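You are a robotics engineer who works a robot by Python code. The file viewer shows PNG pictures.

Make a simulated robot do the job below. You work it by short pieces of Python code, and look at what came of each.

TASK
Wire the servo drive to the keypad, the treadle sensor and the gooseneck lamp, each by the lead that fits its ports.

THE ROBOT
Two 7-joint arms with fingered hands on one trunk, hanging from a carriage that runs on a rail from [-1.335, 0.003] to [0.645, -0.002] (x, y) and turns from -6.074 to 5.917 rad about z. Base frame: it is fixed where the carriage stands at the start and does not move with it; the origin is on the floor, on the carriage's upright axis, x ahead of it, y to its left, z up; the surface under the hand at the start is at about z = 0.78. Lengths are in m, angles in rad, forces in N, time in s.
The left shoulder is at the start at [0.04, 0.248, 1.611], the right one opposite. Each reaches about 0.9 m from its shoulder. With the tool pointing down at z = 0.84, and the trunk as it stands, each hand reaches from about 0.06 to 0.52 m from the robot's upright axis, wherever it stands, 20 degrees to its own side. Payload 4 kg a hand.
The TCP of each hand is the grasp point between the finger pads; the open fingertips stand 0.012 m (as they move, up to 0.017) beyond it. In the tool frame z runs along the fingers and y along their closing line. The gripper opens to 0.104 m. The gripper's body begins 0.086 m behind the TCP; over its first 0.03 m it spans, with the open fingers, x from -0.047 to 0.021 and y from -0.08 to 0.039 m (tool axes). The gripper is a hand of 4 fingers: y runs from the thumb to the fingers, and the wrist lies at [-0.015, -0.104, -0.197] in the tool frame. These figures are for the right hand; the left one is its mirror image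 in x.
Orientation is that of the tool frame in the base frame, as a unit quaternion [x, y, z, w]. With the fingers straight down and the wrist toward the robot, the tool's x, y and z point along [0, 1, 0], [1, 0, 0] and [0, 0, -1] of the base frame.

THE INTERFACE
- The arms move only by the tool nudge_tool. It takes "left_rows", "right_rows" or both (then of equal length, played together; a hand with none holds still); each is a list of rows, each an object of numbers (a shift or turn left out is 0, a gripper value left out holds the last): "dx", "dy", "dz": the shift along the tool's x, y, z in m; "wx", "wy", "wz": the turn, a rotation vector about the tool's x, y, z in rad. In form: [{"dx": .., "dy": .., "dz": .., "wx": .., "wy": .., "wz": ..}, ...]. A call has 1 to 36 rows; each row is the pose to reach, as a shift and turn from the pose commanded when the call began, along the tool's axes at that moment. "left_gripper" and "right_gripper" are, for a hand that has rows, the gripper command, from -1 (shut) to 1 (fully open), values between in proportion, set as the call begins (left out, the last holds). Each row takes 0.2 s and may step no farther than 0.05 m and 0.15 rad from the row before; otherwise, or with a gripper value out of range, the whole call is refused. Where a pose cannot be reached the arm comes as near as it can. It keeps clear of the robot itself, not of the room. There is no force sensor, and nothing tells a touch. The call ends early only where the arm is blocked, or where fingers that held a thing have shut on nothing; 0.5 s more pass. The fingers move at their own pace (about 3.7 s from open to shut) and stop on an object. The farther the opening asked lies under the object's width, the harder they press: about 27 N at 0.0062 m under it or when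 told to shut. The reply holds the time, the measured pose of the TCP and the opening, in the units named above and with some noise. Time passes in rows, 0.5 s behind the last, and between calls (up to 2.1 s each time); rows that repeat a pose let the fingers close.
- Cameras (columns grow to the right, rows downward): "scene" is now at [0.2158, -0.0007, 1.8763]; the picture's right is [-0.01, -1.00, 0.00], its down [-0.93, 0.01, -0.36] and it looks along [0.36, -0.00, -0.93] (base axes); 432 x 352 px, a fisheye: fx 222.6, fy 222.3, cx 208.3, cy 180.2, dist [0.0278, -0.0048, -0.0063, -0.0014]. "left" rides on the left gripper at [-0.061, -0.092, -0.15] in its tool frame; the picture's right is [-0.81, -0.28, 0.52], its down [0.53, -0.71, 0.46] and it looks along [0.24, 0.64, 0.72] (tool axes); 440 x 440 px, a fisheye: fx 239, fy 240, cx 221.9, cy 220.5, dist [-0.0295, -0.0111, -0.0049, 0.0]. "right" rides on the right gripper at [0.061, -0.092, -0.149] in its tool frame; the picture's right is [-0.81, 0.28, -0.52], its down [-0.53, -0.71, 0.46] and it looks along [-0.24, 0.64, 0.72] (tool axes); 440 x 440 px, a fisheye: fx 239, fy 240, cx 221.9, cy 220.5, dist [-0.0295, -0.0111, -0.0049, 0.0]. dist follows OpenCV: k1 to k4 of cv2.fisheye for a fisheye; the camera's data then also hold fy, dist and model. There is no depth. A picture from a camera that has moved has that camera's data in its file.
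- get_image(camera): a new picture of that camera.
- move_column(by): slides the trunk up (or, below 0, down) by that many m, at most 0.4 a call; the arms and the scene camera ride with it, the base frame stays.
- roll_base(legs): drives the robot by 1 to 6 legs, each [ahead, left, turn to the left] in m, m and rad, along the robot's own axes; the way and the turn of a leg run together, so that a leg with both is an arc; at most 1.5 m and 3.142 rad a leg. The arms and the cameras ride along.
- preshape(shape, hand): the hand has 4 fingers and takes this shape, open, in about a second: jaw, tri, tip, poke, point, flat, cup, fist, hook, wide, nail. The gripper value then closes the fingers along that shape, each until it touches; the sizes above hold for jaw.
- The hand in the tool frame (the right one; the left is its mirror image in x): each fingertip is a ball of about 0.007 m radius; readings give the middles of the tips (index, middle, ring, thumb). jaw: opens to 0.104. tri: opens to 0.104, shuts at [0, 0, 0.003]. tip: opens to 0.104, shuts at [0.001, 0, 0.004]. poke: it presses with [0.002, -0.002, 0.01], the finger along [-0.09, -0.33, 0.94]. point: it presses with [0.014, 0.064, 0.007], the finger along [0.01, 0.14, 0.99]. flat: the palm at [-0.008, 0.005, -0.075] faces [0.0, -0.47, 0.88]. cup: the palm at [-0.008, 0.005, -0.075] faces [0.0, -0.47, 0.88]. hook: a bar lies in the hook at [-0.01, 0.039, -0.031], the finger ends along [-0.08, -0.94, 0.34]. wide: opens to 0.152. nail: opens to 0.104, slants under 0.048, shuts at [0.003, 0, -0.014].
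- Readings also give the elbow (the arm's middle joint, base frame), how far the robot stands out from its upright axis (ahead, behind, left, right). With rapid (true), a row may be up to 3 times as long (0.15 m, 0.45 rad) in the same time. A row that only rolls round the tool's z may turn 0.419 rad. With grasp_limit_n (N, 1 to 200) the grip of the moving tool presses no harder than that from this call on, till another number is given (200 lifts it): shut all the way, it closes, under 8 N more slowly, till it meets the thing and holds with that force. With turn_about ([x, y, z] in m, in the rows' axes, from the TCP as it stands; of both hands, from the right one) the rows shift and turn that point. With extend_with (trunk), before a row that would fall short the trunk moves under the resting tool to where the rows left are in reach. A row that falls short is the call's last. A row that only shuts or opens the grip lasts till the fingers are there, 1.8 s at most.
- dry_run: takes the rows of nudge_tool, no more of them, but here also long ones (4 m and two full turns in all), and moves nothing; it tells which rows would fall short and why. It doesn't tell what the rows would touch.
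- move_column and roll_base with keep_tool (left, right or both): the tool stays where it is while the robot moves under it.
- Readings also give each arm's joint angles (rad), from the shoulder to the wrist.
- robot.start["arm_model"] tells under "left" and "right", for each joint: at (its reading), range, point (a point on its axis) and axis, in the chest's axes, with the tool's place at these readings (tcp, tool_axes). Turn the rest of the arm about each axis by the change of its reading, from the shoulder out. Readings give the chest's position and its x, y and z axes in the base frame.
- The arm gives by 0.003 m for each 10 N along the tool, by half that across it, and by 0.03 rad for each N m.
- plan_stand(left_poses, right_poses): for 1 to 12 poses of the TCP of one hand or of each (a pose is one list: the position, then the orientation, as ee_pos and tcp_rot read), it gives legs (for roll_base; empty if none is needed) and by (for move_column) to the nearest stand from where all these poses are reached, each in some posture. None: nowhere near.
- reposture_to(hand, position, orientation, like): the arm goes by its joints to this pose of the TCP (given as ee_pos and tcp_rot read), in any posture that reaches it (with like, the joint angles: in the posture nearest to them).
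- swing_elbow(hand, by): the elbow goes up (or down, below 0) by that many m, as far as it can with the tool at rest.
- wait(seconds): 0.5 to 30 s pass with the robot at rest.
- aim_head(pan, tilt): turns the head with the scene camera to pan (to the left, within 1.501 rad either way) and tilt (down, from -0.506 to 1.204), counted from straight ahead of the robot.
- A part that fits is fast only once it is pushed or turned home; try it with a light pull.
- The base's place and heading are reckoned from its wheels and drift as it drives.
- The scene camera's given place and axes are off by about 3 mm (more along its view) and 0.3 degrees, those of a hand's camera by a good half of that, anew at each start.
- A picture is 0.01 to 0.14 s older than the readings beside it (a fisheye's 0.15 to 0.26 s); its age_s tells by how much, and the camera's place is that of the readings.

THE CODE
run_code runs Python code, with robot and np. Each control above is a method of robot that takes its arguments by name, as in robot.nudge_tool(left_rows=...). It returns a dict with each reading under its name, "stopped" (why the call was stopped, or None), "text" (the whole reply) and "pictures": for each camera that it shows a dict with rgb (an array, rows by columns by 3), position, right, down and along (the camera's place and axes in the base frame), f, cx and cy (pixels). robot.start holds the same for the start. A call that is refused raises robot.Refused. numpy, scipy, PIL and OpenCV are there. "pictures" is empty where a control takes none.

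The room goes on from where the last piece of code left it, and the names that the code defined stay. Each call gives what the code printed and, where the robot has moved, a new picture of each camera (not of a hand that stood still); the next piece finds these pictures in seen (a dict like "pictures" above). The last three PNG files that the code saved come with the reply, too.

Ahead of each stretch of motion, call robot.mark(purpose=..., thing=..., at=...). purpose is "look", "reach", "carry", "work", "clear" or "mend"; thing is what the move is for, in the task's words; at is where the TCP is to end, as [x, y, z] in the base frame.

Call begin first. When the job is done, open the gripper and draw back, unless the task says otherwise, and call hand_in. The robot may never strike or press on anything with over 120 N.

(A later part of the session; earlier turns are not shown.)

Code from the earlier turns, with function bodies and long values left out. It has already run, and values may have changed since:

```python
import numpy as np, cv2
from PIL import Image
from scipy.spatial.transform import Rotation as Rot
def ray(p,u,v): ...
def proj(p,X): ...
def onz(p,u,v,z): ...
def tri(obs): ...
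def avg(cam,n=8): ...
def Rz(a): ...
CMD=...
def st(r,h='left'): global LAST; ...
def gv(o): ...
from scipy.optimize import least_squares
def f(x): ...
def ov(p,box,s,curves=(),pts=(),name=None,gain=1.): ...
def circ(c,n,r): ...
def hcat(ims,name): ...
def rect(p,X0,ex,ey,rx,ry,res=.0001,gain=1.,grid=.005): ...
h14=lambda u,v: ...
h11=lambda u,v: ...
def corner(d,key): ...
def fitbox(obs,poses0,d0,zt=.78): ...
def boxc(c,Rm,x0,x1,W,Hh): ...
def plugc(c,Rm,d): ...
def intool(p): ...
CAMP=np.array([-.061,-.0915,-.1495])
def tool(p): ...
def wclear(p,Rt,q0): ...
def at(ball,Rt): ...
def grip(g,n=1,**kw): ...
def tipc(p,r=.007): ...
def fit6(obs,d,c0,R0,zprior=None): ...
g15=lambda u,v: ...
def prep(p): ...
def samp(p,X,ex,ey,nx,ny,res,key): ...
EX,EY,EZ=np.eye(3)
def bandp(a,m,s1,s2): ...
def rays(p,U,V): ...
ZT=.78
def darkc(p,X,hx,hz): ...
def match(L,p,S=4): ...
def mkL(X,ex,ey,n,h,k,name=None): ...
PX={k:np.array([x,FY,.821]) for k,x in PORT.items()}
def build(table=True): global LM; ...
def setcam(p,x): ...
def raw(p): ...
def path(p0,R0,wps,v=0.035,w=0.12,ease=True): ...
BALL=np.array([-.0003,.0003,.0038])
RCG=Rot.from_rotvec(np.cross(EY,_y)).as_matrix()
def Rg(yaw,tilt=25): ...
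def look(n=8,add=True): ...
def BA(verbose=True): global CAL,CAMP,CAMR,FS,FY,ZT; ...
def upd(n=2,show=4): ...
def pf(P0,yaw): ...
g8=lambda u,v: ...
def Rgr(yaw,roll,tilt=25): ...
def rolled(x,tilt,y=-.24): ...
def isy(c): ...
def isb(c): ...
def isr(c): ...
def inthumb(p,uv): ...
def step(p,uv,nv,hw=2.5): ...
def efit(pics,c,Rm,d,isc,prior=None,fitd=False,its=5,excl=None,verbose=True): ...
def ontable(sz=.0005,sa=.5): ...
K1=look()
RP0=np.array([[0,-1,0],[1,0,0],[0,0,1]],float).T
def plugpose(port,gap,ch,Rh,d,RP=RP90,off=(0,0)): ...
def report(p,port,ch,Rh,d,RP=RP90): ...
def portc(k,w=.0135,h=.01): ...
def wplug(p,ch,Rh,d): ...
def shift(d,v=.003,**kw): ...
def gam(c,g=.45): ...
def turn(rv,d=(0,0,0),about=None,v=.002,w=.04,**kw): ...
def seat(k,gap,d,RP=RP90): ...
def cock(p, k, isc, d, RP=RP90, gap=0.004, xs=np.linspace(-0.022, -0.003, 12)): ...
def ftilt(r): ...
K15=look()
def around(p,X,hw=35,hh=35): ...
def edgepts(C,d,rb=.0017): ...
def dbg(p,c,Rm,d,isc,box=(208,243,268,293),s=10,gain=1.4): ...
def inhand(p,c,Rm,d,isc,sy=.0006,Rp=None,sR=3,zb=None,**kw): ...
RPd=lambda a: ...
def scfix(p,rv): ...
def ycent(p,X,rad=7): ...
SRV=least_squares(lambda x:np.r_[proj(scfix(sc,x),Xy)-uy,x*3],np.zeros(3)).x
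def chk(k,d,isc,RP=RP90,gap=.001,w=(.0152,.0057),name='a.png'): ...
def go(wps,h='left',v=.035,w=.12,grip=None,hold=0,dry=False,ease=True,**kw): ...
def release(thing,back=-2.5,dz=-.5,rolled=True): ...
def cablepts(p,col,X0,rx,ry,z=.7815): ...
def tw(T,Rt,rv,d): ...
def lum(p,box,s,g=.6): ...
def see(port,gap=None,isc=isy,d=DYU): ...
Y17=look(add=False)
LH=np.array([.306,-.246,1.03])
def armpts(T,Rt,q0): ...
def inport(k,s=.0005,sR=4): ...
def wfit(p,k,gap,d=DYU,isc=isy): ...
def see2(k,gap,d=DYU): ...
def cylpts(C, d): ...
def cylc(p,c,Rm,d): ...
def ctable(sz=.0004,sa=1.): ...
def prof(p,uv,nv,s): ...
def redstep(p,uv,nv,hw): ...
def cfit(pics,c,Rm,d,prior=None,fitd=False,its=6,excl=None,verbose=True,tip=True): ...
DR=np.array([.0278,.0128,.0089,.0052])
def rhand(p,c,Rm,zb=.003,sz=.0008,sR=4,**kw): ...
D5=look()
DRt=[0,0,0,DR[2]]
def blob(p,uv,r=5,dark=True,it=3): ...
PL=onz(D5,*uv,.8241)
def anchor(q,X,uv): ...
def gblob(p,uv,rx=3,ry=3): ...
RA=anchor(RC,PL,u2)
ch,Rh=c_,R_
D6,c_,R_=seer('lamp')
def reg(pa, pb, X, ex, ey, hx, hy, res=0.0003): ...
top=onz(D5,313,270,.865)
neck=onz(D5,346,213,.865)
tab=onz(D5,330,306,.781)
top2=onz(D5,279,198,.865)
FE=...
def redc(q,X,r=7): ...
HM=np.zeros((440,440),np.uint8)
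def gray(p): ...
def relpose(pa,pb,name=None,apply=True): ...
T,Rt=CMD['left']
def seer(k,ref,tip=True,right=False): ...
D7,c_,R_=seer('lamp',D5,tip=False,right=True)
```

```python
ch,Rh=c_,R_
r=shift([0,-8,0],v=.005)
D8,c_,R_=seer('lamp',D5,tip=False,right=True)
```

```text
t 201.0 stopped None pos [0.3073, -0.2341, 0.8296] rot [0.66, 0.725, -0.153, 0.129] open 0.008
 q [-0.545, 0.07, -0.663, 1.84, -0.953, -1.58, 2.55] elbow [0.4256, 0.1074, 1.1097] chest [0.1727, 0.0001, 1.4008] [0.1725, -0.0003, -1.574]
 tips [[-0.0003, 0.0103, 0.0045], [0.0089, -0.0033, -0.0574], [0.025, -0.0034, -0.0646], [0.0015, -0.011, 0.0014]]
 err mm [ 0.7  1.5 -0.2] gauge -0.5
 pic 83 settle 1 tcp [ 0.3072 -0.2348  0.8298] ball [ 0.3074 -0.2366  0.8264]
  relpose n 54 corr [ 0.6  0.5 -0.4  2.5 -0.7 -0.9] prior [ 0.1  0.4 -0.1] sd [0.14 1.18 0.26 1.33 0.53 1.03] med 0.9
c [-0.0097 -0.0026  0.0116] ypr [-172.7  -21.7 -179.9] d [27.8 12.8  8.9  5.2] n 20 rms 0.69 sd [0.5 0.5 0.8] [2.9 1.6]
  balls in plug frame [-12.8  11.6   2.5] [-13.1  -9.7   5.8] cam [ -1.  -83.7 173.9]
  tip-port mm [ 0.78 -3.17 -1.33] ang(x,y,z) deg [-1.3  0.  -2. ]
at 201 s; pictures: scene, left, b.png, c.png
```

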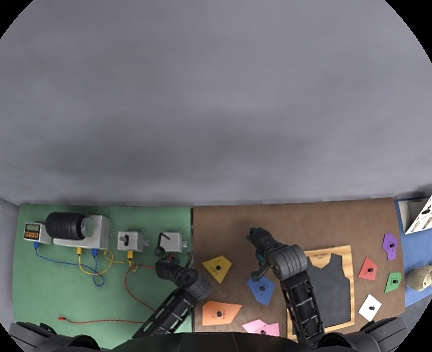

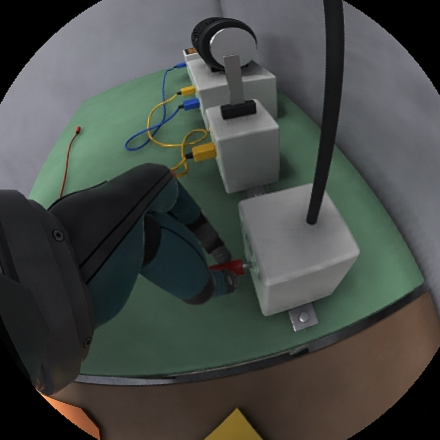

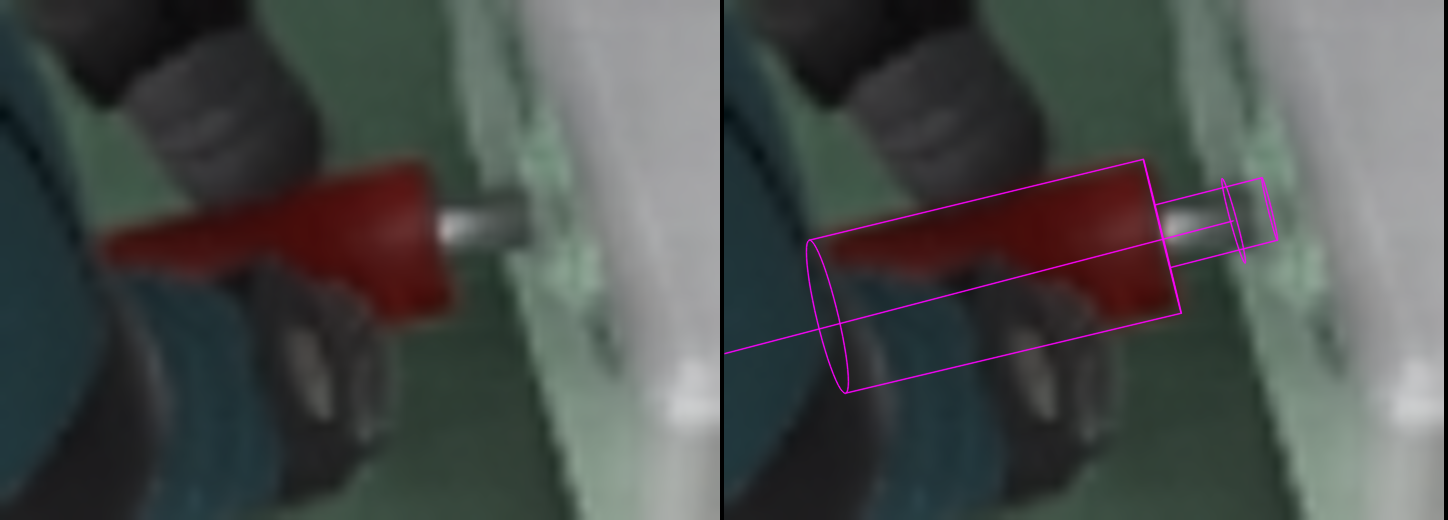

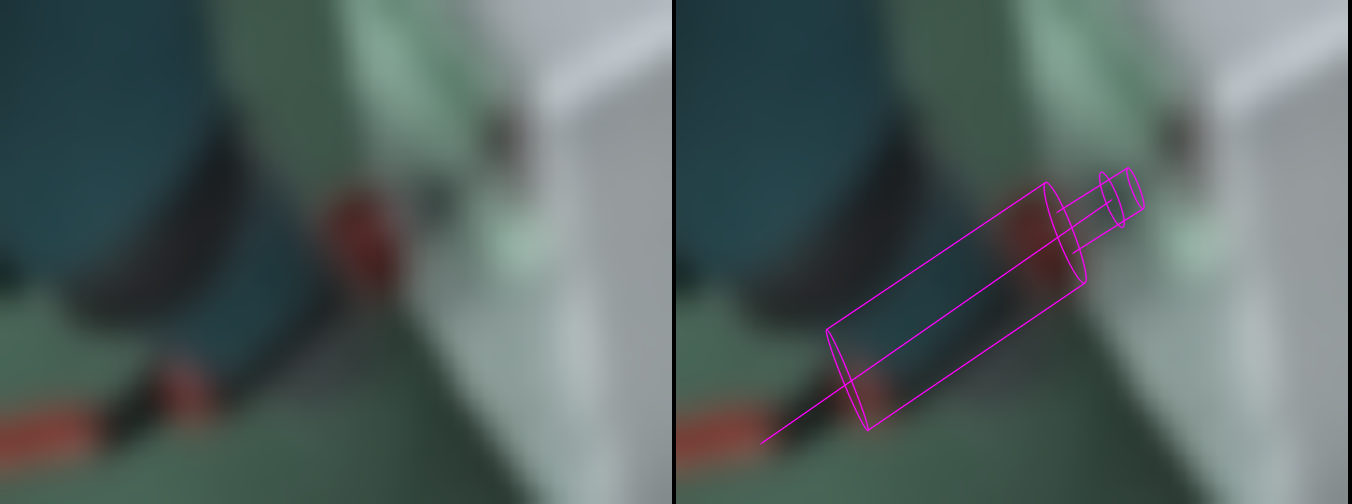

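```python
r=turn([0,0,3.5],[-.6,-9,.3],v=.005,w=.04,grip=-1,grasp_limit_n=15)
D9,c_,R_=seer('lamp',D5,tip=False,right=True)
```

```text
t 202.6 stopped stopped in row 4 (left hand): the held thing left the tool; the commanded pose is now the measured one pos [0.3067, -0.2447, 0.8305] rot [0.636, 0.744, -0.148, 0.137] open 0.0
 q [-0.517, 0.026, -0.642, 1.812, -0.956, -1.607, 2.567] elbow [0.4106, 0.0989, 1.1064] chest [0.1726, -0.0002, 1.4008] [0.1725, -0.0003, -1.574]
 tips [[-0.0016, 0.0058, 0.0038], [0.0094, -0.0044, -0.047], [0.0248, -0.0065, -0.0558], [0.0002, -0.0072, 0.0027]]
 err mm [-0.4 -1.3  0.8] gauge -0.1
t: 202.6
left_ee_pos: [0.3067, -0.2447, 0.8305]
left_tcp_rot: [0.636, 0.744, -0.148, 0.137]
left_opening: 0.0
left_shape: tip
left_fingertips: [[-0.0016, 0.0058, 0.0038], [0.0094, -0.0044, -0.047], [0.0248, -0.0065, -0.0558], [0.0002, -0.0072, 0.0027]]
left_joint angles: [-0.517, 0.026, -0.642, 1.812, -0.956, -1.607, 2.567]
left_elbow: [0.4106, 0.0989, 1.1064]
right_ee_pos: [0.0098, -0.2442, 0.9186]
right_tcp_rot: [0.981, 0.139, -0.009, -0.135]
right_opening: 0.1037
right_shape: jaw
right_fingertips: [[0.0065, 0.0587, 0.0025], [-0.0113, 0.0585, 0.004], [-0.0284, 0.0588, 0.0002], [0.0001, -0.0592, 0.0019]]
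right_joint angles: [-0.651, 0.188, -0.251, 2.349, 0.003, -1.3, 0.028]
right_elbow: [-0.1277, 0.1318, 1.1281]
left joints allow a turn about the tool's z of: [6.283, -0.349]
trunk travel left (down, up): [-0.524, 0.239]
robot x, y, heading: [0.1725, -0.0003, -1.574]
stands out: [0.332, 0.205, 0.318, 0.365]
chest position: [0.1726, -0.0002, 1.4008]
chest axes: [[-0.0087, -1.0, -0.0001], [1.0, -0.0087, 0.0], [0.0, -0.0001, 1.0]]
head pan, tilt: [-0.012, 1.201]
stopped in row 4 (left hand): the held thing left the tool; the commanded pose is now the measured one
 pic 84 settle 2 tcp [ 0.3054 -0.2455  0.8306] ball [ 0.3058 -0.2472  0.8272]
  relpose n 35 corr [ 1.8  0.4  0.2  1.5  0.6 -2.7] prior [ 0.6  0.4 -0. ] sd [0.11 1.19 0.22 1.51 0.69 1.11] med 0.91
numpy/_core/fromnumeric.py:3860: RuntimeWarning: Mean of empty slice.
  return _methods._mean(a, axis=axis, dtype=dtype,
numpy/_core/_methods.py:144: RuntimeWarning: invalid value encountered in scalar divide
  ret = ret.dtype.type(ret / rcount)
c [-0.012  -0.0013  0.0109] ypr [-175.3  -21.4 -179. ] d [27.8 12.8  8.9  5.2] n 0 rms nan sd [9.3 1.3 3.8] [3.9 3.9]
  balls in plug frame [-12.8   6.3   2.5] [-13.9  -6.8   3.5] cam [ -5.6 -85.1 172.5]
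  tip-port mm [  3.55 -15.63   1.67] ang(x,y,z) deg [-1.8 -0.2  3.8]
at 203 s; pictures: scene, left, b.png, c.png
```

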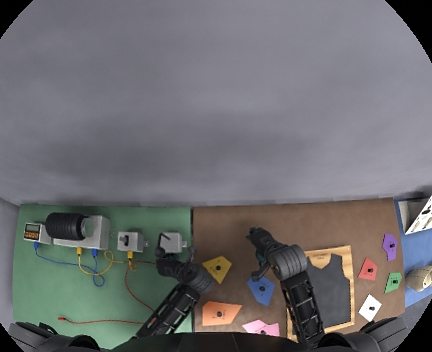

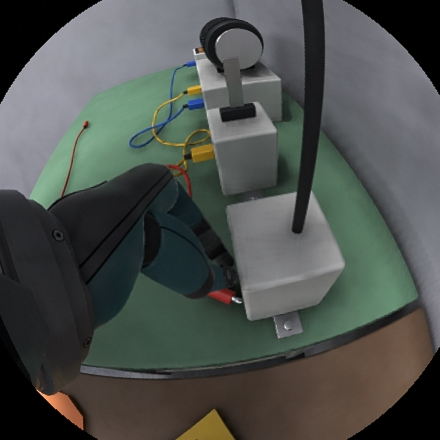

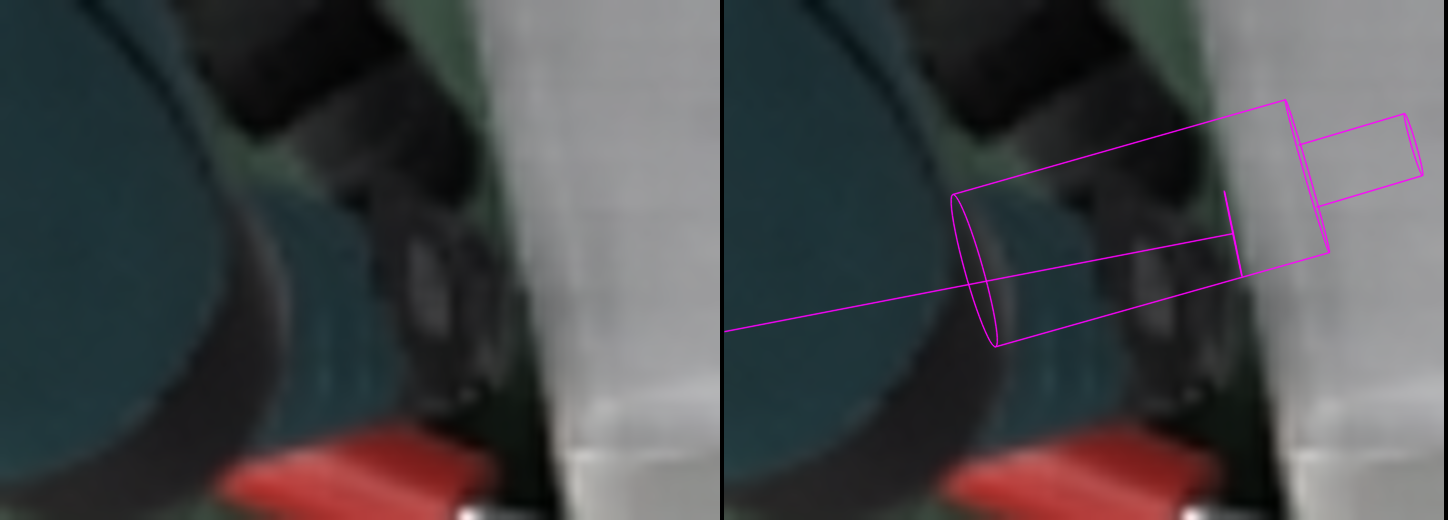

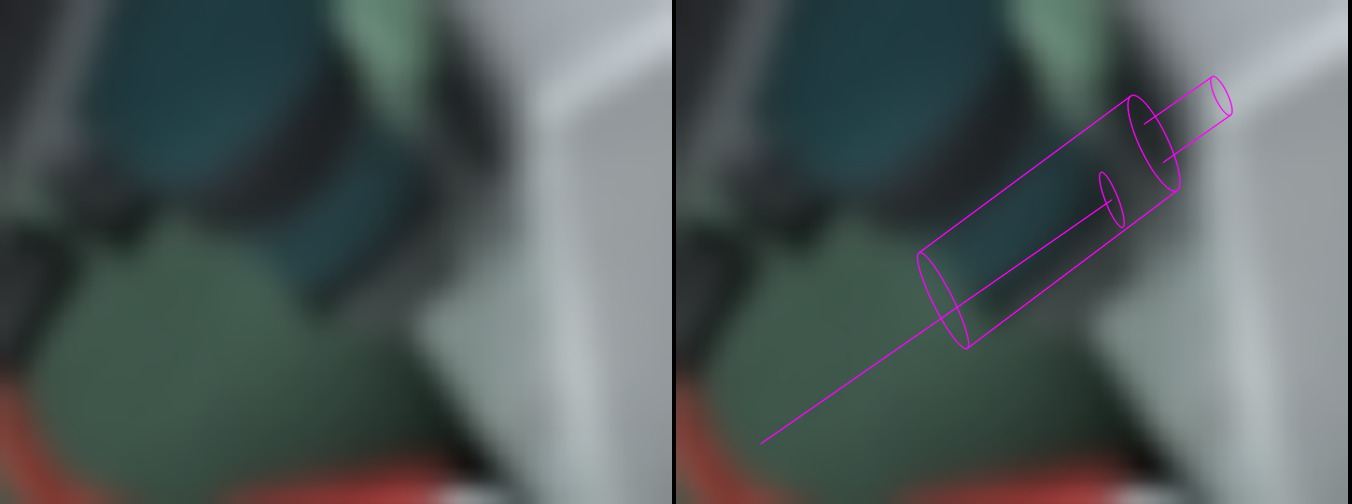

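```python
p=D9
A_=onz(p,232,299,ZT+.0064);B_=onz(p,208,291,ZT+.0064);yw=np.degrees(np.arctan2(*(A_-B_)[[1,0]]));print(A_,B_,yw)
c,Rm,_=cfit([p,p['rc']],A_,Rz(yw),DR,ctable(.0003,.7),tip=False)
q=p['rc']
hcat([ov(p,(170,250,280,340),7,cylc(p,c,Rm,DR),gain=1.4),ov(q,(0,60,110,170),6,cylc(q,c,Rm,DR),gain=1.6)],'a.png')
S=scfix(avg('scene',16),SRV)
ov(S,(40,215,230,335),7,cylc(S,c,Rm,DR),gain=1.3,name='b.png');
ov(p,(100,150,270,330),6,tipc(p),gain=2.2,name='c.png');
```

```text
[ 0.2936 -0.2439  0.7854] [ 0.3061 -0.2227  0.7854] -120.65355348656675
c [ 0.295  -0.2431  0.7852] ypr [-122.3    0.5   -0. ] d [27.8 12.8  8.9  5.2] n 50 rms 1.51 sd [0.2 0.2 0.3] [0.7 1.2]
at 203 s; pictures: a.png, b.png, c.png
```

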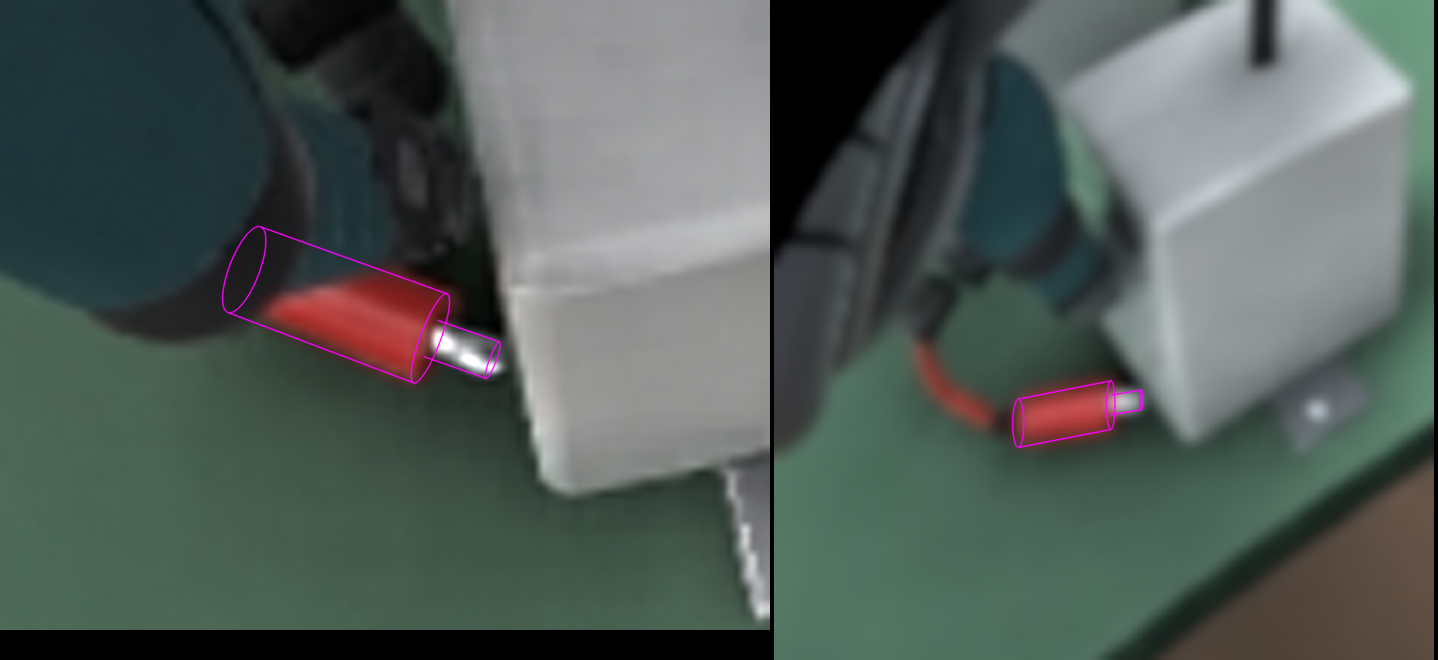

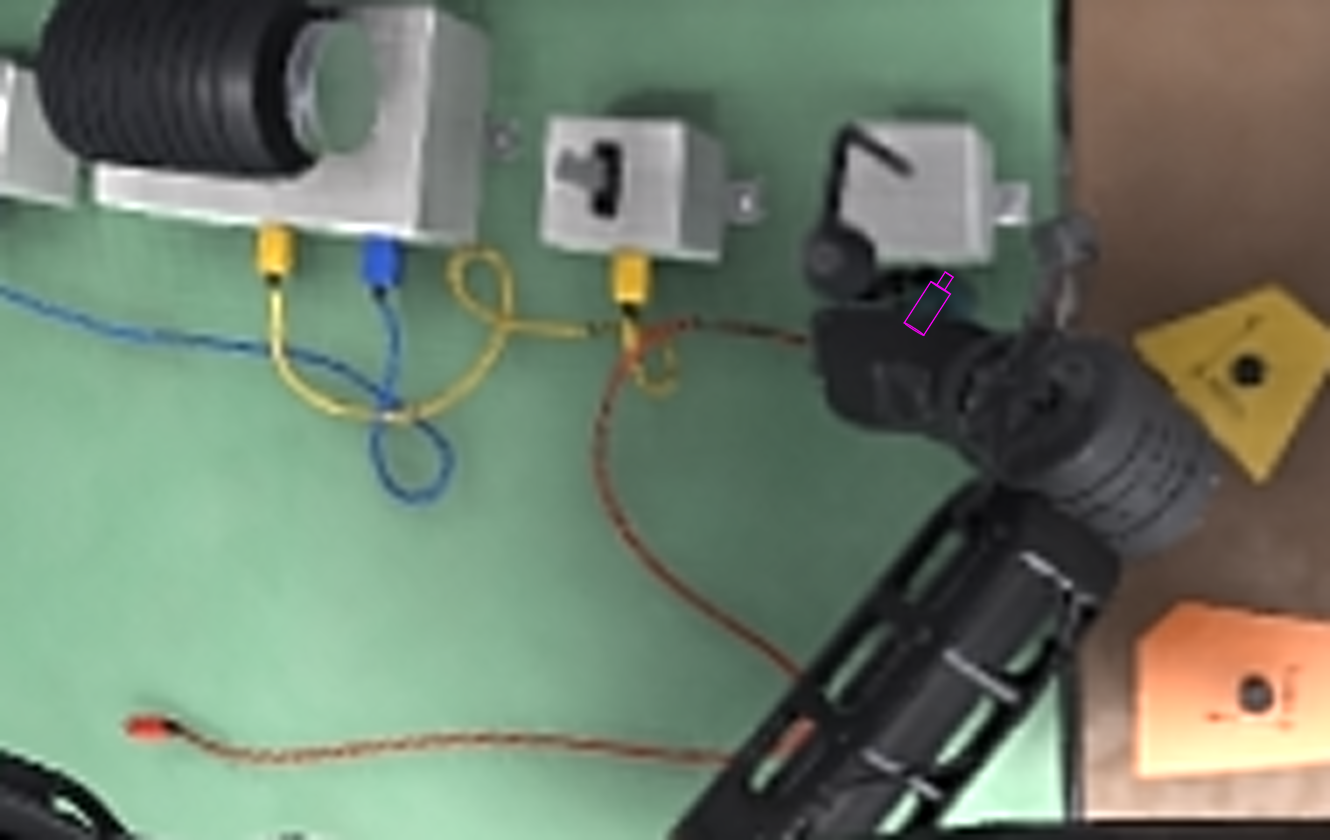

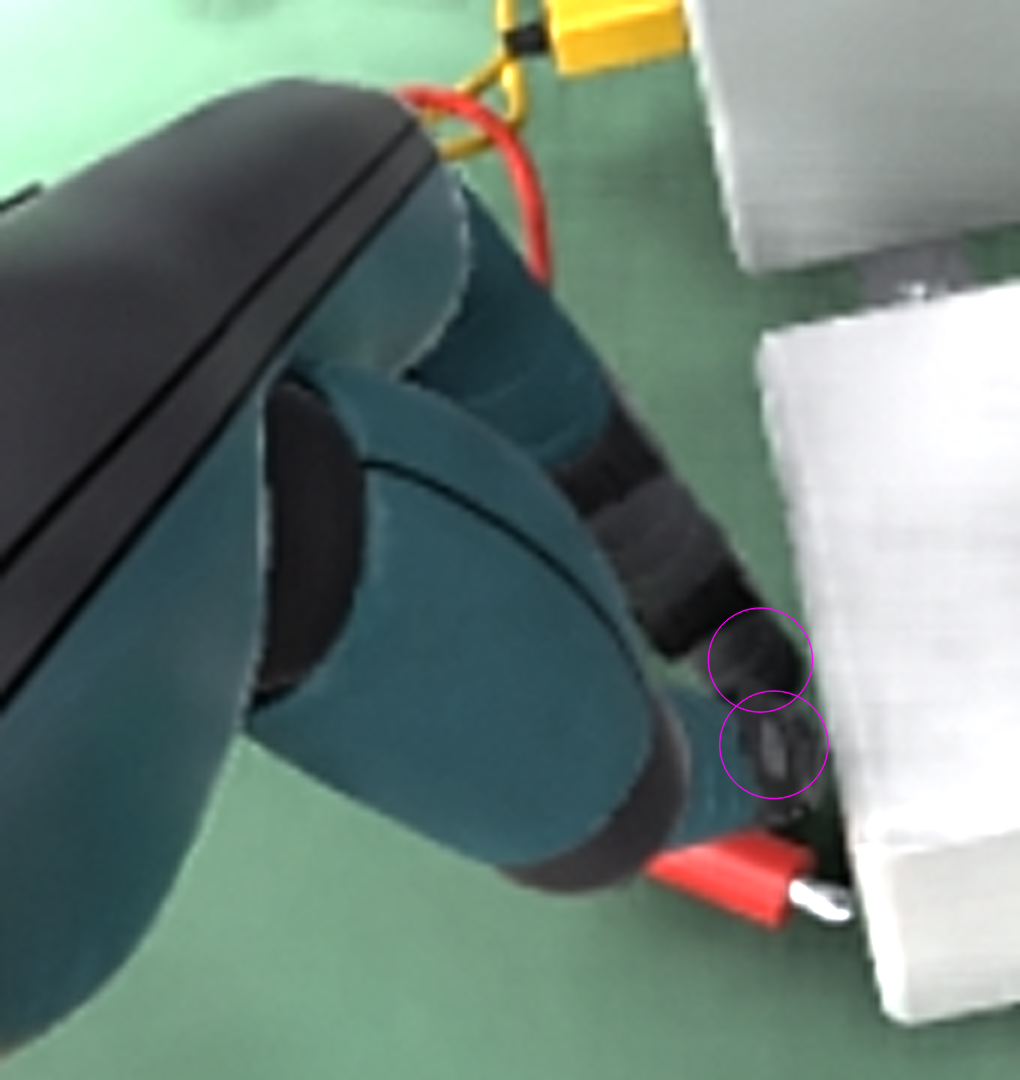

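```python
RL=(c.copy(),Rm.copy())
T,Rt=CMD['left']
tgt=at([.322,-.192,.832],Rgr(-100,0,22))
robot.mark(purpose='mend',thing='red lead plug that slipped onto the mat',at=[.304,-.228,.785])
r=go([(T+[.001,.015,.002],Rt),tgt],v=.018,w=.08)
r=robot.preshape(shape='nail',hand='left');st(r)
E0=look(add=False)
Image.fromarray(cv2.resize(np.clip(E0['f32']*1.5,0,255).astype(np.uint8),None,fx=2,fy=2,interpolation=cv2.INTER_CUBIC)).save('a.png')
```

```text
t 204.3 stopped None pos [0.3213, -0.1894, 0.8364] rot [0.725, 0.661, -0.129, 0.145] open 0.0
 q [-0.646, 0.185, -0.735, 1.897, -1.051, -1.557, 2.513] elbow [0.4606, 0.1345, 1.1284] chest [0.1727, -0.0003, 1.4008] [0.1725, -0.0003, -1.574]
 tips [[-0.0015, 0.0039, 0.0048], [0.009, -0.0045, -0.0526], [0.0245, -0.0062, -0.0593], [0.0006, -0.0064, 0.003]]
 err mm [-0.4  0.9  1. ] gauge 0.0
t 205.2 stopped None pos [0.3212, -0.1894, 0.8363] rot [0.725, 0.661, -0.129, 0.144] open 0.0956
 q [-0.646, 0.183, -0.735, 1.897, -1.051, -1.557, 2.515] elbow [0.46, 0.1334, 1.1319] chest [0.1726, -0.0003, 1.4008] [0.1725, -0.0003, -1.574]
 tips [[-0.0012, 0.0538, 0.0042], [0.0092, -0.0037, -0.0475], [0.025, -0.0069, -0.0551], [-0.0006, -0.0574, 0.0022]]
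 pic 85 settle 3 tcp [ 0.3199 -0.19    0.8353] ball [ 0.3202 -0.1918  0.8319]
at 205 s; pictures: scene, left, a.png
```

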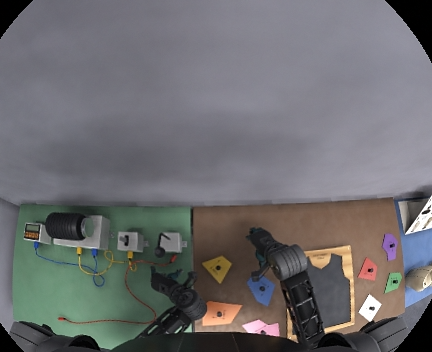

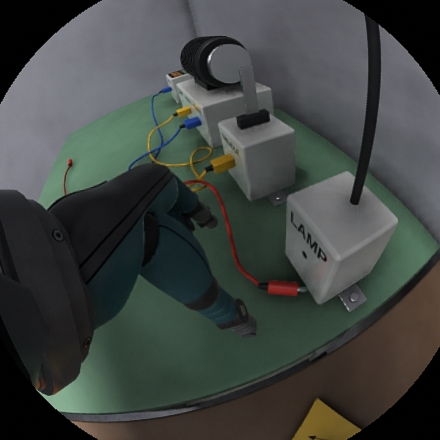

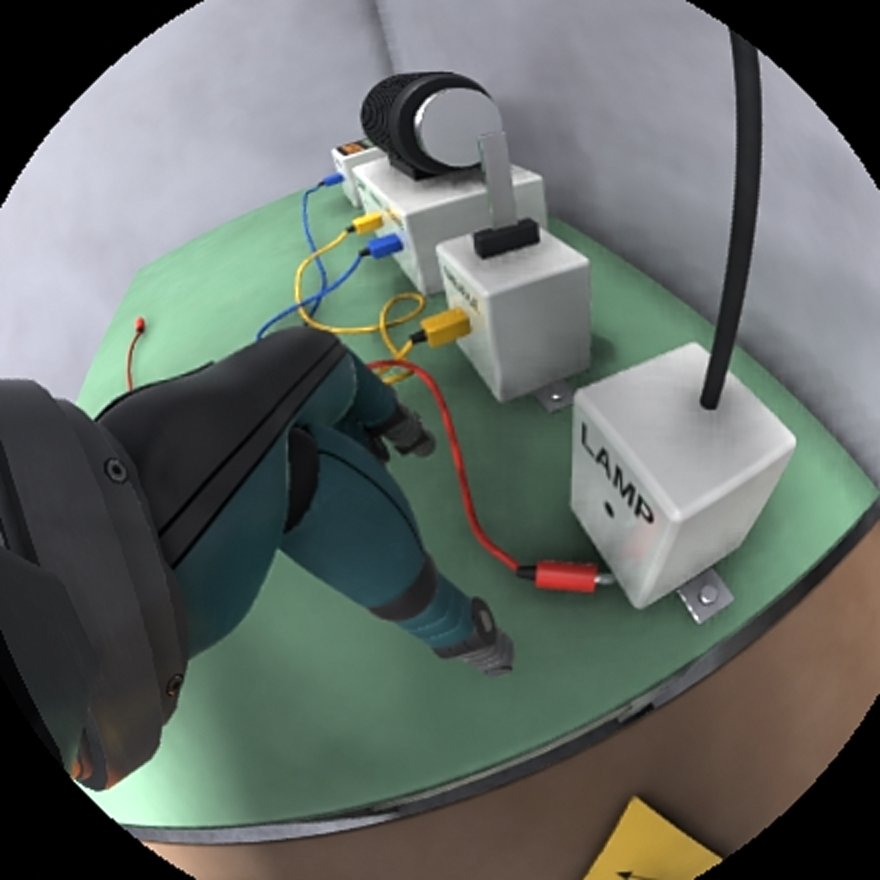

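```python
c,Rm,_=cfit([E0],*RL,DR,ctable(.0003,.7));RL=(c,Rm)
uvE=blob(E0,proj(E0,PL));print('port',onz(E0,*uvE,.8241),PL)
r=go([at([.314,-.21,.815],Rgr(-110,0,20))],v=.005,w=.03,grip=gv(.025),hold=4)
E1=look(add=False);p=E1
q=avg('right',24)
for kk in('position','right','down','along'):q[kk]=RA[kk]
E1['rc']=q
def tipw(p,q,r=.007): return [circ(p['T']+p['R']@t,p['T']+p['R']@t-q['position'],r) for t in p['tips']]
hcat([ov(p,(130,150,290,340),5,tipw(p,p),gain=2.4),ov(q,(0,50,100,180),7,tipw(p,q),gain=2.4)],'a.png')
```

```text
c [ 0.2934 -0.2441  0.7858] ypr [-123.6    0.    -0. ] d [27.8 12.8  8.9  5.2] n 51 rms 1.22 sd [0.2 0.1 0.3] [0.7 0.5]
port [ 0.3037 -0.2541  0.8241] [ 0.3048 -0.2537  0.8241]
t 207.9 stopped None pos [0.3155, -0.2079, 0.8191] rot [0.784, 0.596, -0.125, 0.123] open 0.0248
 q [-0.583, 0.239, -0.757, 1.862, -0.998, -1.478, 2.405] elbow [0.477, 0.1132, 1.123] chest [0.1726, -0.0003, 1.4008] [0.1725, -0.0003, -1.574]
 tips [[-0.0024, 0.0191, -0.0134], [0.0085, -0.0042, -0.0471], [0.0248, -0.0073, -0.056], [-0.0026, -0.0212, -0.0151]]
 err mm [1.5 0.5 0.6] gauge 0.0
 pic 86 settle 1 tcp [ 0.3134 -0.2086  0.8201] ball [ 0.3134 -0.2102  0.8167]
at 208 s; pictures: scene, left, a.png
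```

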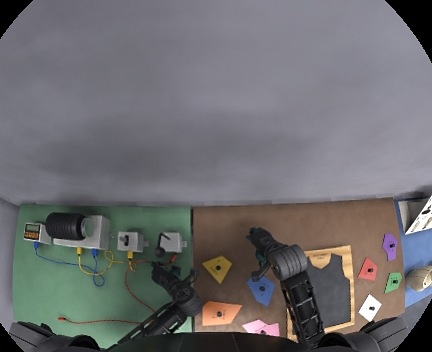

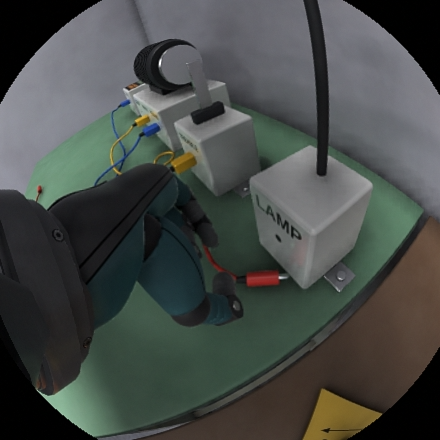

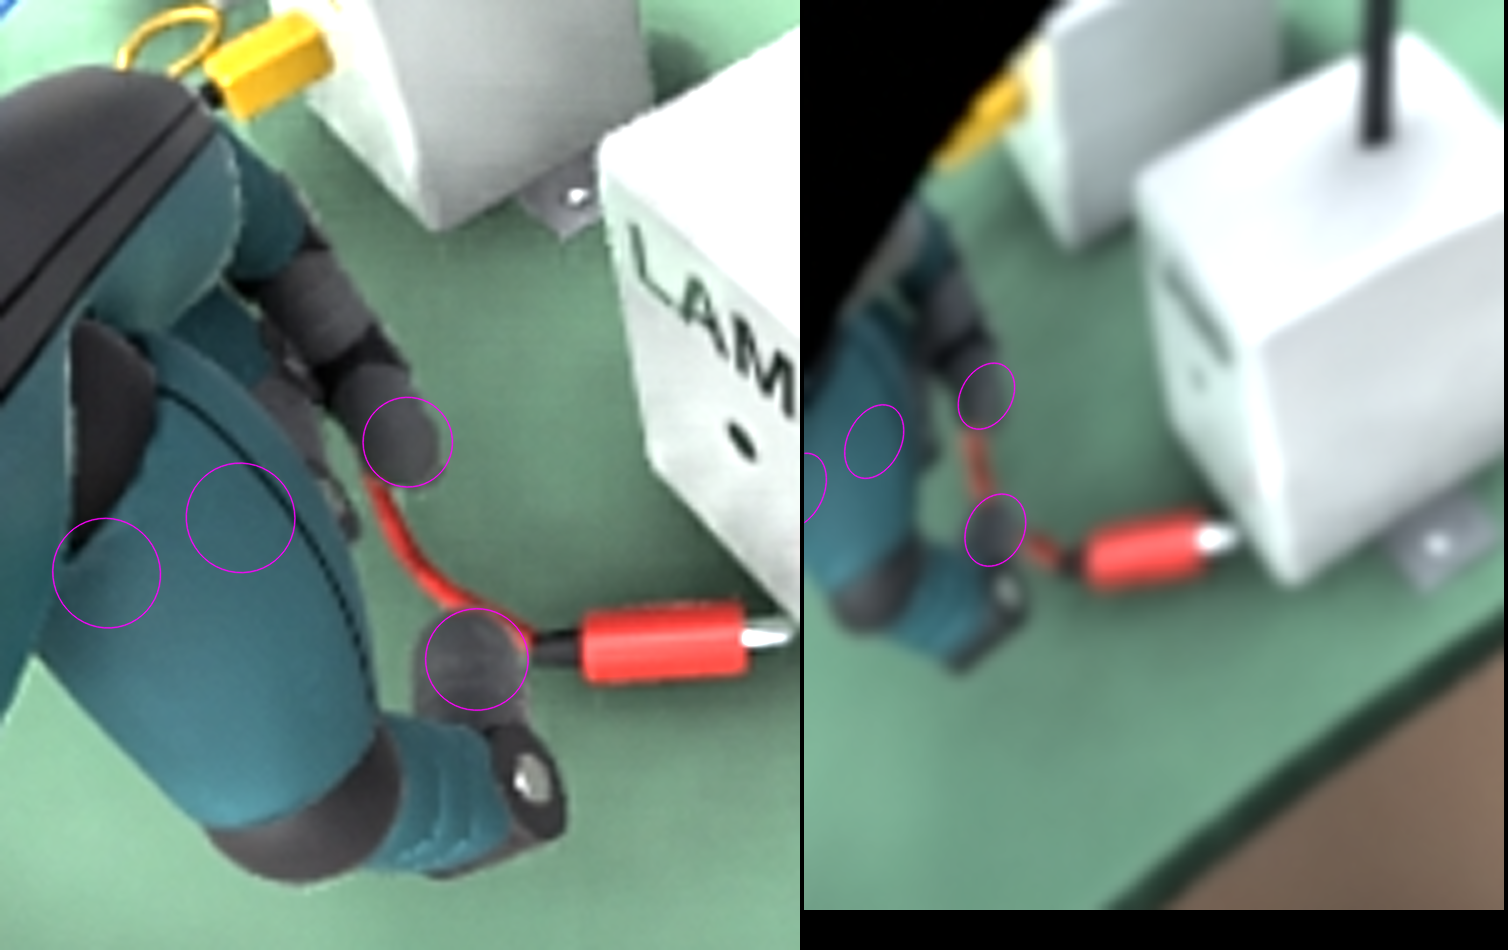

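```python
E1b=avg('left',30);prep(E1b)
def lum2(p,box,s,top=110,g=.8):
    x0,y0,x1,y1=box;c=cv2.resize(p['f32'][y0:y1,x0:x1],None,fx=s,fy=s,interpolation=cv2.INTER_LANCZOS4);return np.clip(255*(np.clip(c,0,255)/top)**g,0,255).astype(np.uint8)
hcat([lum2(E1b,(172,192,228,262),11),lum2(E1b,(195,262,251,332),11),lum2(E0,(210,285,266,345),9)],'a.png')
q=E1['rc']
for nm,a,b in [('thumb IP disc',(130+532/5,150+778/5),((1008-804)/7,50+590/7)),('thumb tip',(130+472/5,150+660/5),((995-804)/7,50+530/7)),('index tip',(130+400/5,150+447/5),((988-804)/7,50+398/7)),('index DIP',(130+355/5,150+365/5),((968-804)/7,50+338/7)),('index PIP',(130+290/5,150+262/5),((935-804)/7,50+272/7))]:
    X,e=tri([(E1,a[0]-.5,a[1]-.5),(q,b[0]-.5,b[1]-.5)]);print(nm,(E1['R'].T@(X-E1['T'])*1e3).round(1),round(e[0]*1e3,1))
print(RCG)
```

```text
thumb IP disc [ -6.7 -42.6 -20.2] 0.0
thumb tip [ -1.9 -20.5 -14.5] 0.3
index tip [ 0.4 23.  -9. ] 0.7
index DIP [ -3.1  29.6 -23.7] 0.7
index PIP [ -8.8  29.7 -48. ] 0.1
[[ 0.998  -0.0639  0.0022]
 [ 0.0639  0.9957 -0.0675]
 [ 0.0022  0.0675  0.9977]]
at 208 s; pictures: a.png
```

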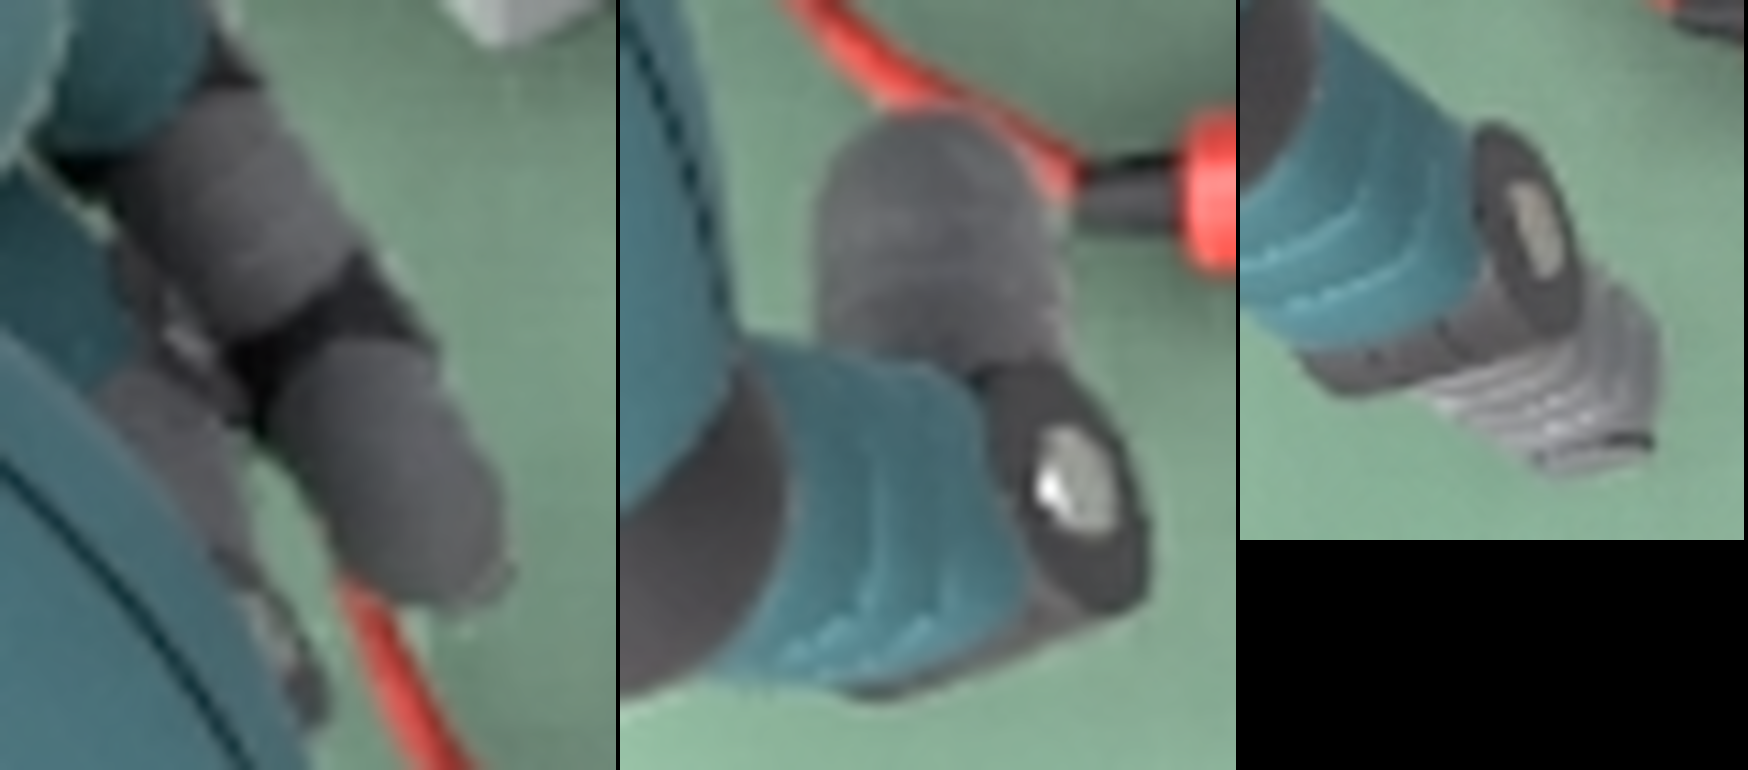

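```python
BALLT,RCGT=BALL.copy(),RCG.copy()
BALL=np.array([-.0025,-.0005,-.0142]);RCG=Rot.from_rotvec([.042,0,0]).as_matrix()
ims=[]
for q in (K1,K15,Y17):
    print(proj(q,LH));ims.append(ov(q,around(q,LH-[0,0,.05],60,50),4,[circ(LH,LH-q['position'],.022)],gain=1.3))
hcat(ims,'a.png')
c,Rm=RL
gp=c-Rm[:,0]*.0225;gp[2]=ZT+.0095
tg=at(gp,Rg(-118,20))
HP=[((-.0024,.019,-.0134),.008),((-.003,.034,-.026),.008),((-.009,.038,-.048),.0095),((-.013,.028,-.09),.012),((0,-.045,-.025),.011)]
def faceclr(T,Rt,y=-.254): return [round(((T+Rt@np.array(x))[1]-r_-y)*1e3,1) for x,r_ in HP]
print(faceclr(*tg));go([tg],dry=True)
print(faceclr(*at(PL+[0,.014,0],Rg(-90,10))));go([at(PL+[0,.04,0],Rg(-90,10)),at(PL+[0,.0,0],Rg(-86,10))],dry=True)
```

```text
[326.3869 428.531 ]
[318.6649 464.9948]
[286.8573 438.9134]
[np.float64(11.5), np.float64(8.2), np.float64(7.0), np.float64(19.3), np.float64(43.5)]
4 rows every row is in reach
left fingertips at the last pose, as now bent (base frame): [[0.326, -0.234, 0.787], [0.314, -0.203, 0.814], [0.319, -0.186, 0.817], [0.29, -0.215, 0.787]]
[np.float64(6.4), np.float64(8.1), np.float64(4.6), np.float64(5.3), np.float64(7.3)]
6 rows every row is in reach
left fingertips at the last pose, as now bent (base frame): [[0.327, -0.251, 0.822], [0.3, -0.237, 0.853], [0.296, -0.22, 0.859], [0.286, -0.254, 0.823]]
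at 208 s; pictures: scene, a.png
```

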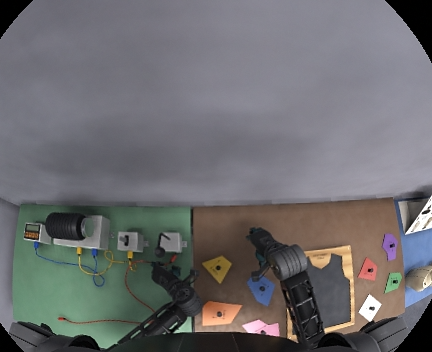

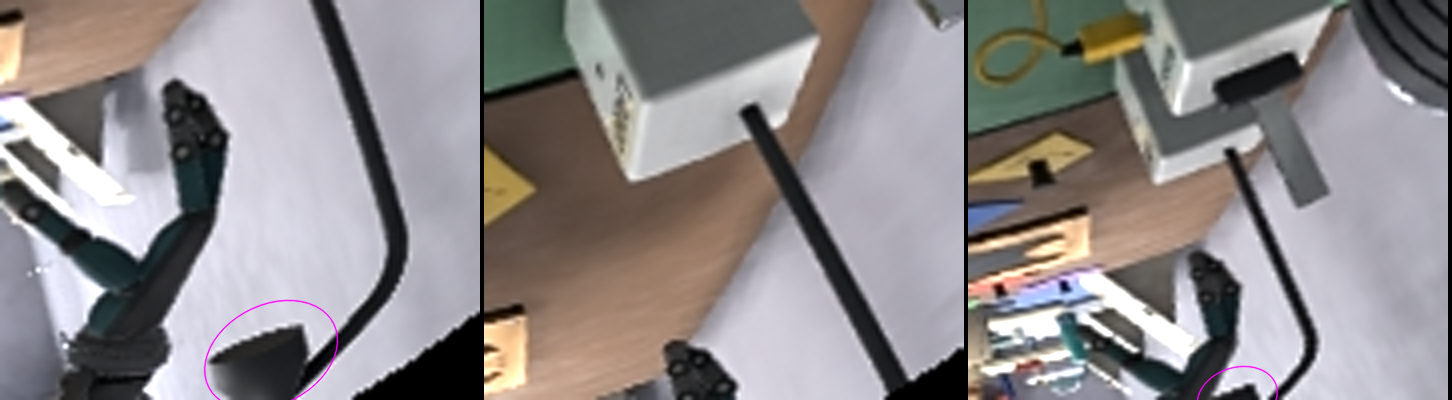

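```python
r=go([at(gp+[.002,.005,.014],Rg(-117,20)),tg],v=.009,w=.06,grip=gv(.021))
E2=look(add=False);p=E2
c,Rm,_=cfit([p],c,Rm,DR,ctable(.0003,.7))
def balls(p,c,Rm): print('balls in plug frame',[(Rm.T@(p['T']+p['R']@t-c)*1e3).round(1) for t in p['tips'][[0,3]]],'ee-T',((p['ee']-p['T'])*1e3).round(1))
balls(p,c,Rm)
def rview():
    q=avg('right',24)
    for kk in('position','right','down','along'):q[kk]=RA[kk]
    return q
q=rview()
hcat([ov(p,(170,205,270,325),7,tipw(p,p),gain=2.),ov(q,(0,90,80,180),9,gain=2.2)],'a.png')
```

```text
t 209.7 stopped None pos [0.3058, -0.2285, 0.7739] rot [0.843, 0.509, -0.138, 0.107] open 0.0216
 q [-0.497, 0.286, -0.784, 1.721, -0.97, -1.292, 2.365] elbow [0.4918, 0.0877, 1.1134] chest [0.1727, -0.0003, 1.4008] [0.1725, -0.0003, -1.574]
 tips [[-0.0025, 0.0183, -0.0146], [0.0085, -0.0042, -0.0471], [0.0248, -0.0073, -0.056], [-0.0029, -0.0182, -0.015]]
 err mm [ 0.2 -0.4 -0.4] gauge 0.0
 pic 87 settle 2 tcp [ 0.3055 -0.2273  0.7738] ball [ 0.3057 -0.2246  0.788 ]
c [ 0.2921 -0.2441  0.7864] ypr [-128.    -1.4   -0. ] d [27.8 12.8  8.9  5.2] n 49 rms 1.43 sd [0.2 0.1 0.3] [0.6 0.6]
balls in plug frame [array([-27.2,  17.1,   3.3]), array([-20.3, -18.7,   2.3])] ee-T [ 0.3 -1.2  0.1]
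at 210 s; pictures: scene, left, a.png
```

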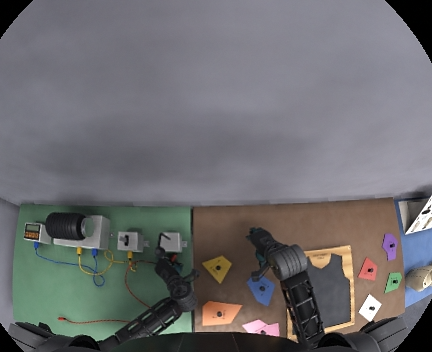

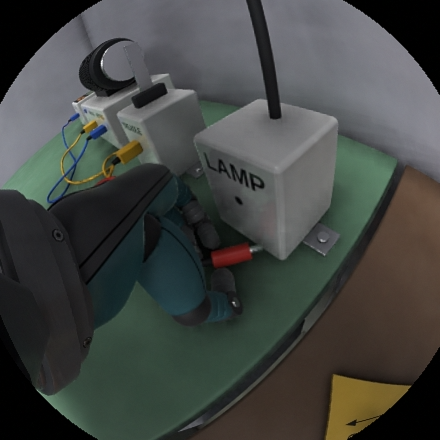

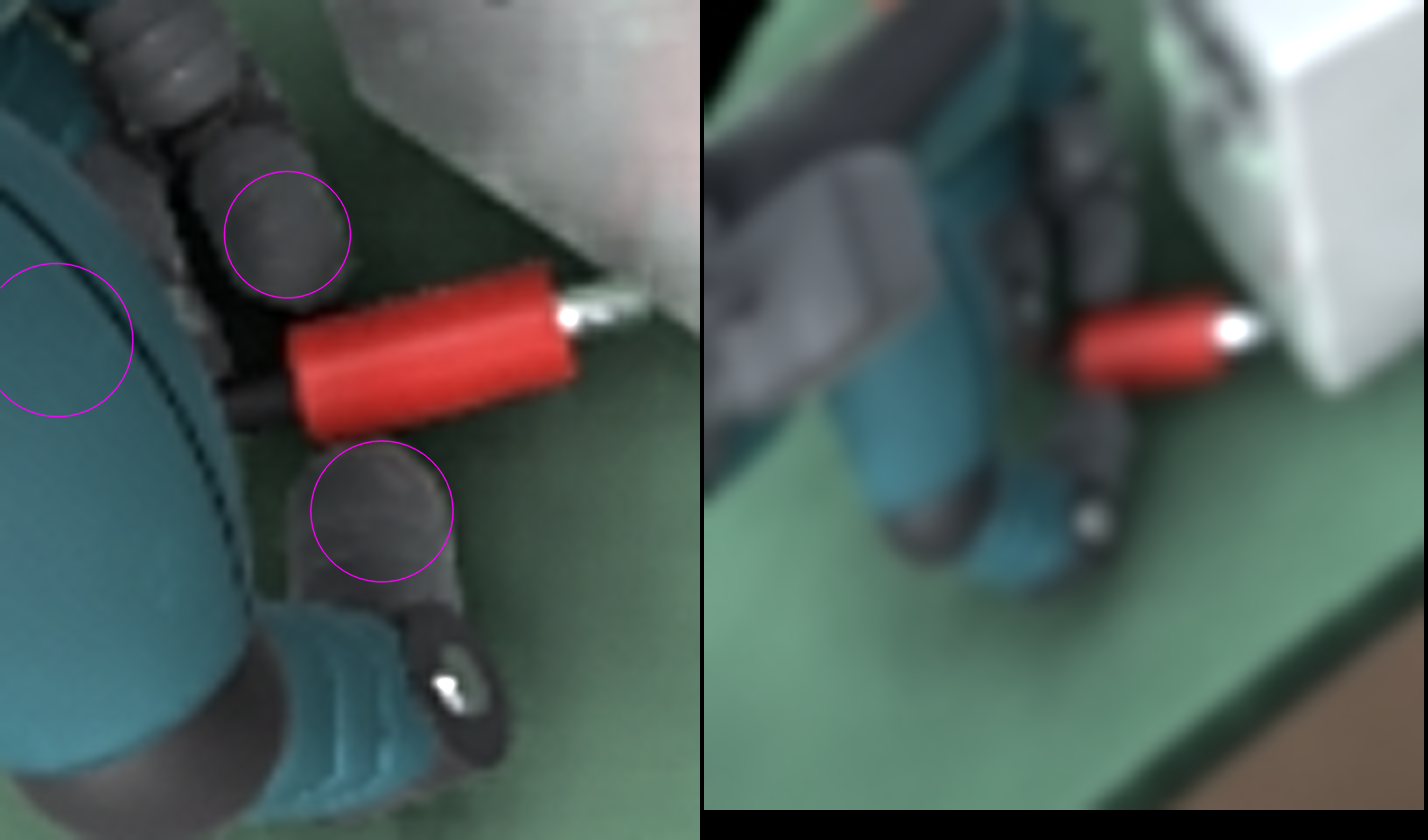

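```python
a=Rm[:,0]
r=turn([0,0,-3],[a[0]*3.2,a[1]*3.2,-1.],v=.003,w=.03,grip=-1,grasp_limit_n=5,hold=4)
E3=look(add=False);p=E3
c,Rm,_=cfit([p],c,Rm,DR,ctable(.0003,.7));balls(p,c,Rm)
q=rview()
hcat([ov(p,(170,205,270,325),7,gain=2.),ov(q,(0,90,80,180),9,gain=2.2)],'a.png')
```

```text
t 211.7 stopped None pos [0.3043, -0.2301, 0.7742] rot [0.855, 0.488, -0.141, 0.101] open 0.0084
 q [-0.492, 0.305, -0.791, 1.728, -0.962, -1.262, 2.339] elbow [0.4993, 0.0879, 1.112] chest [0.1726, -0.0002, 1.4008] [0.1725, -0.0003, -1.574]
 tips [[-0.0023, 0.0099, -0.0135], [0.0088, -0.004, -0.056], [0.0252, -0.0067, -0.0633], [-0.0027, -0.0126, -0.0156]]
 err mm [ 0.9 -0.3  1.4] gauge -0.1
 pic 88 settle 2 tcp [ 0.3043 -0.2306  0.773 ] ball [ 0.3046 -0.228   0.7871]
c [ 0.2898 -0.2474  0.7856] ypr [-126.7   -0.1   -0. ] d [27.8 12.8  8.9  5.2] n 35 rms 1.34 sd [0.2 0.2 0.3] [0.7 0.6]
balls in plug frame [array([-25.5,  10.6,   1.3]), array([-23.3, -11.8,   2.5])] ee-T [0.  0.5 1.2]
at 212 s; pictures: scene, left, a.png
```

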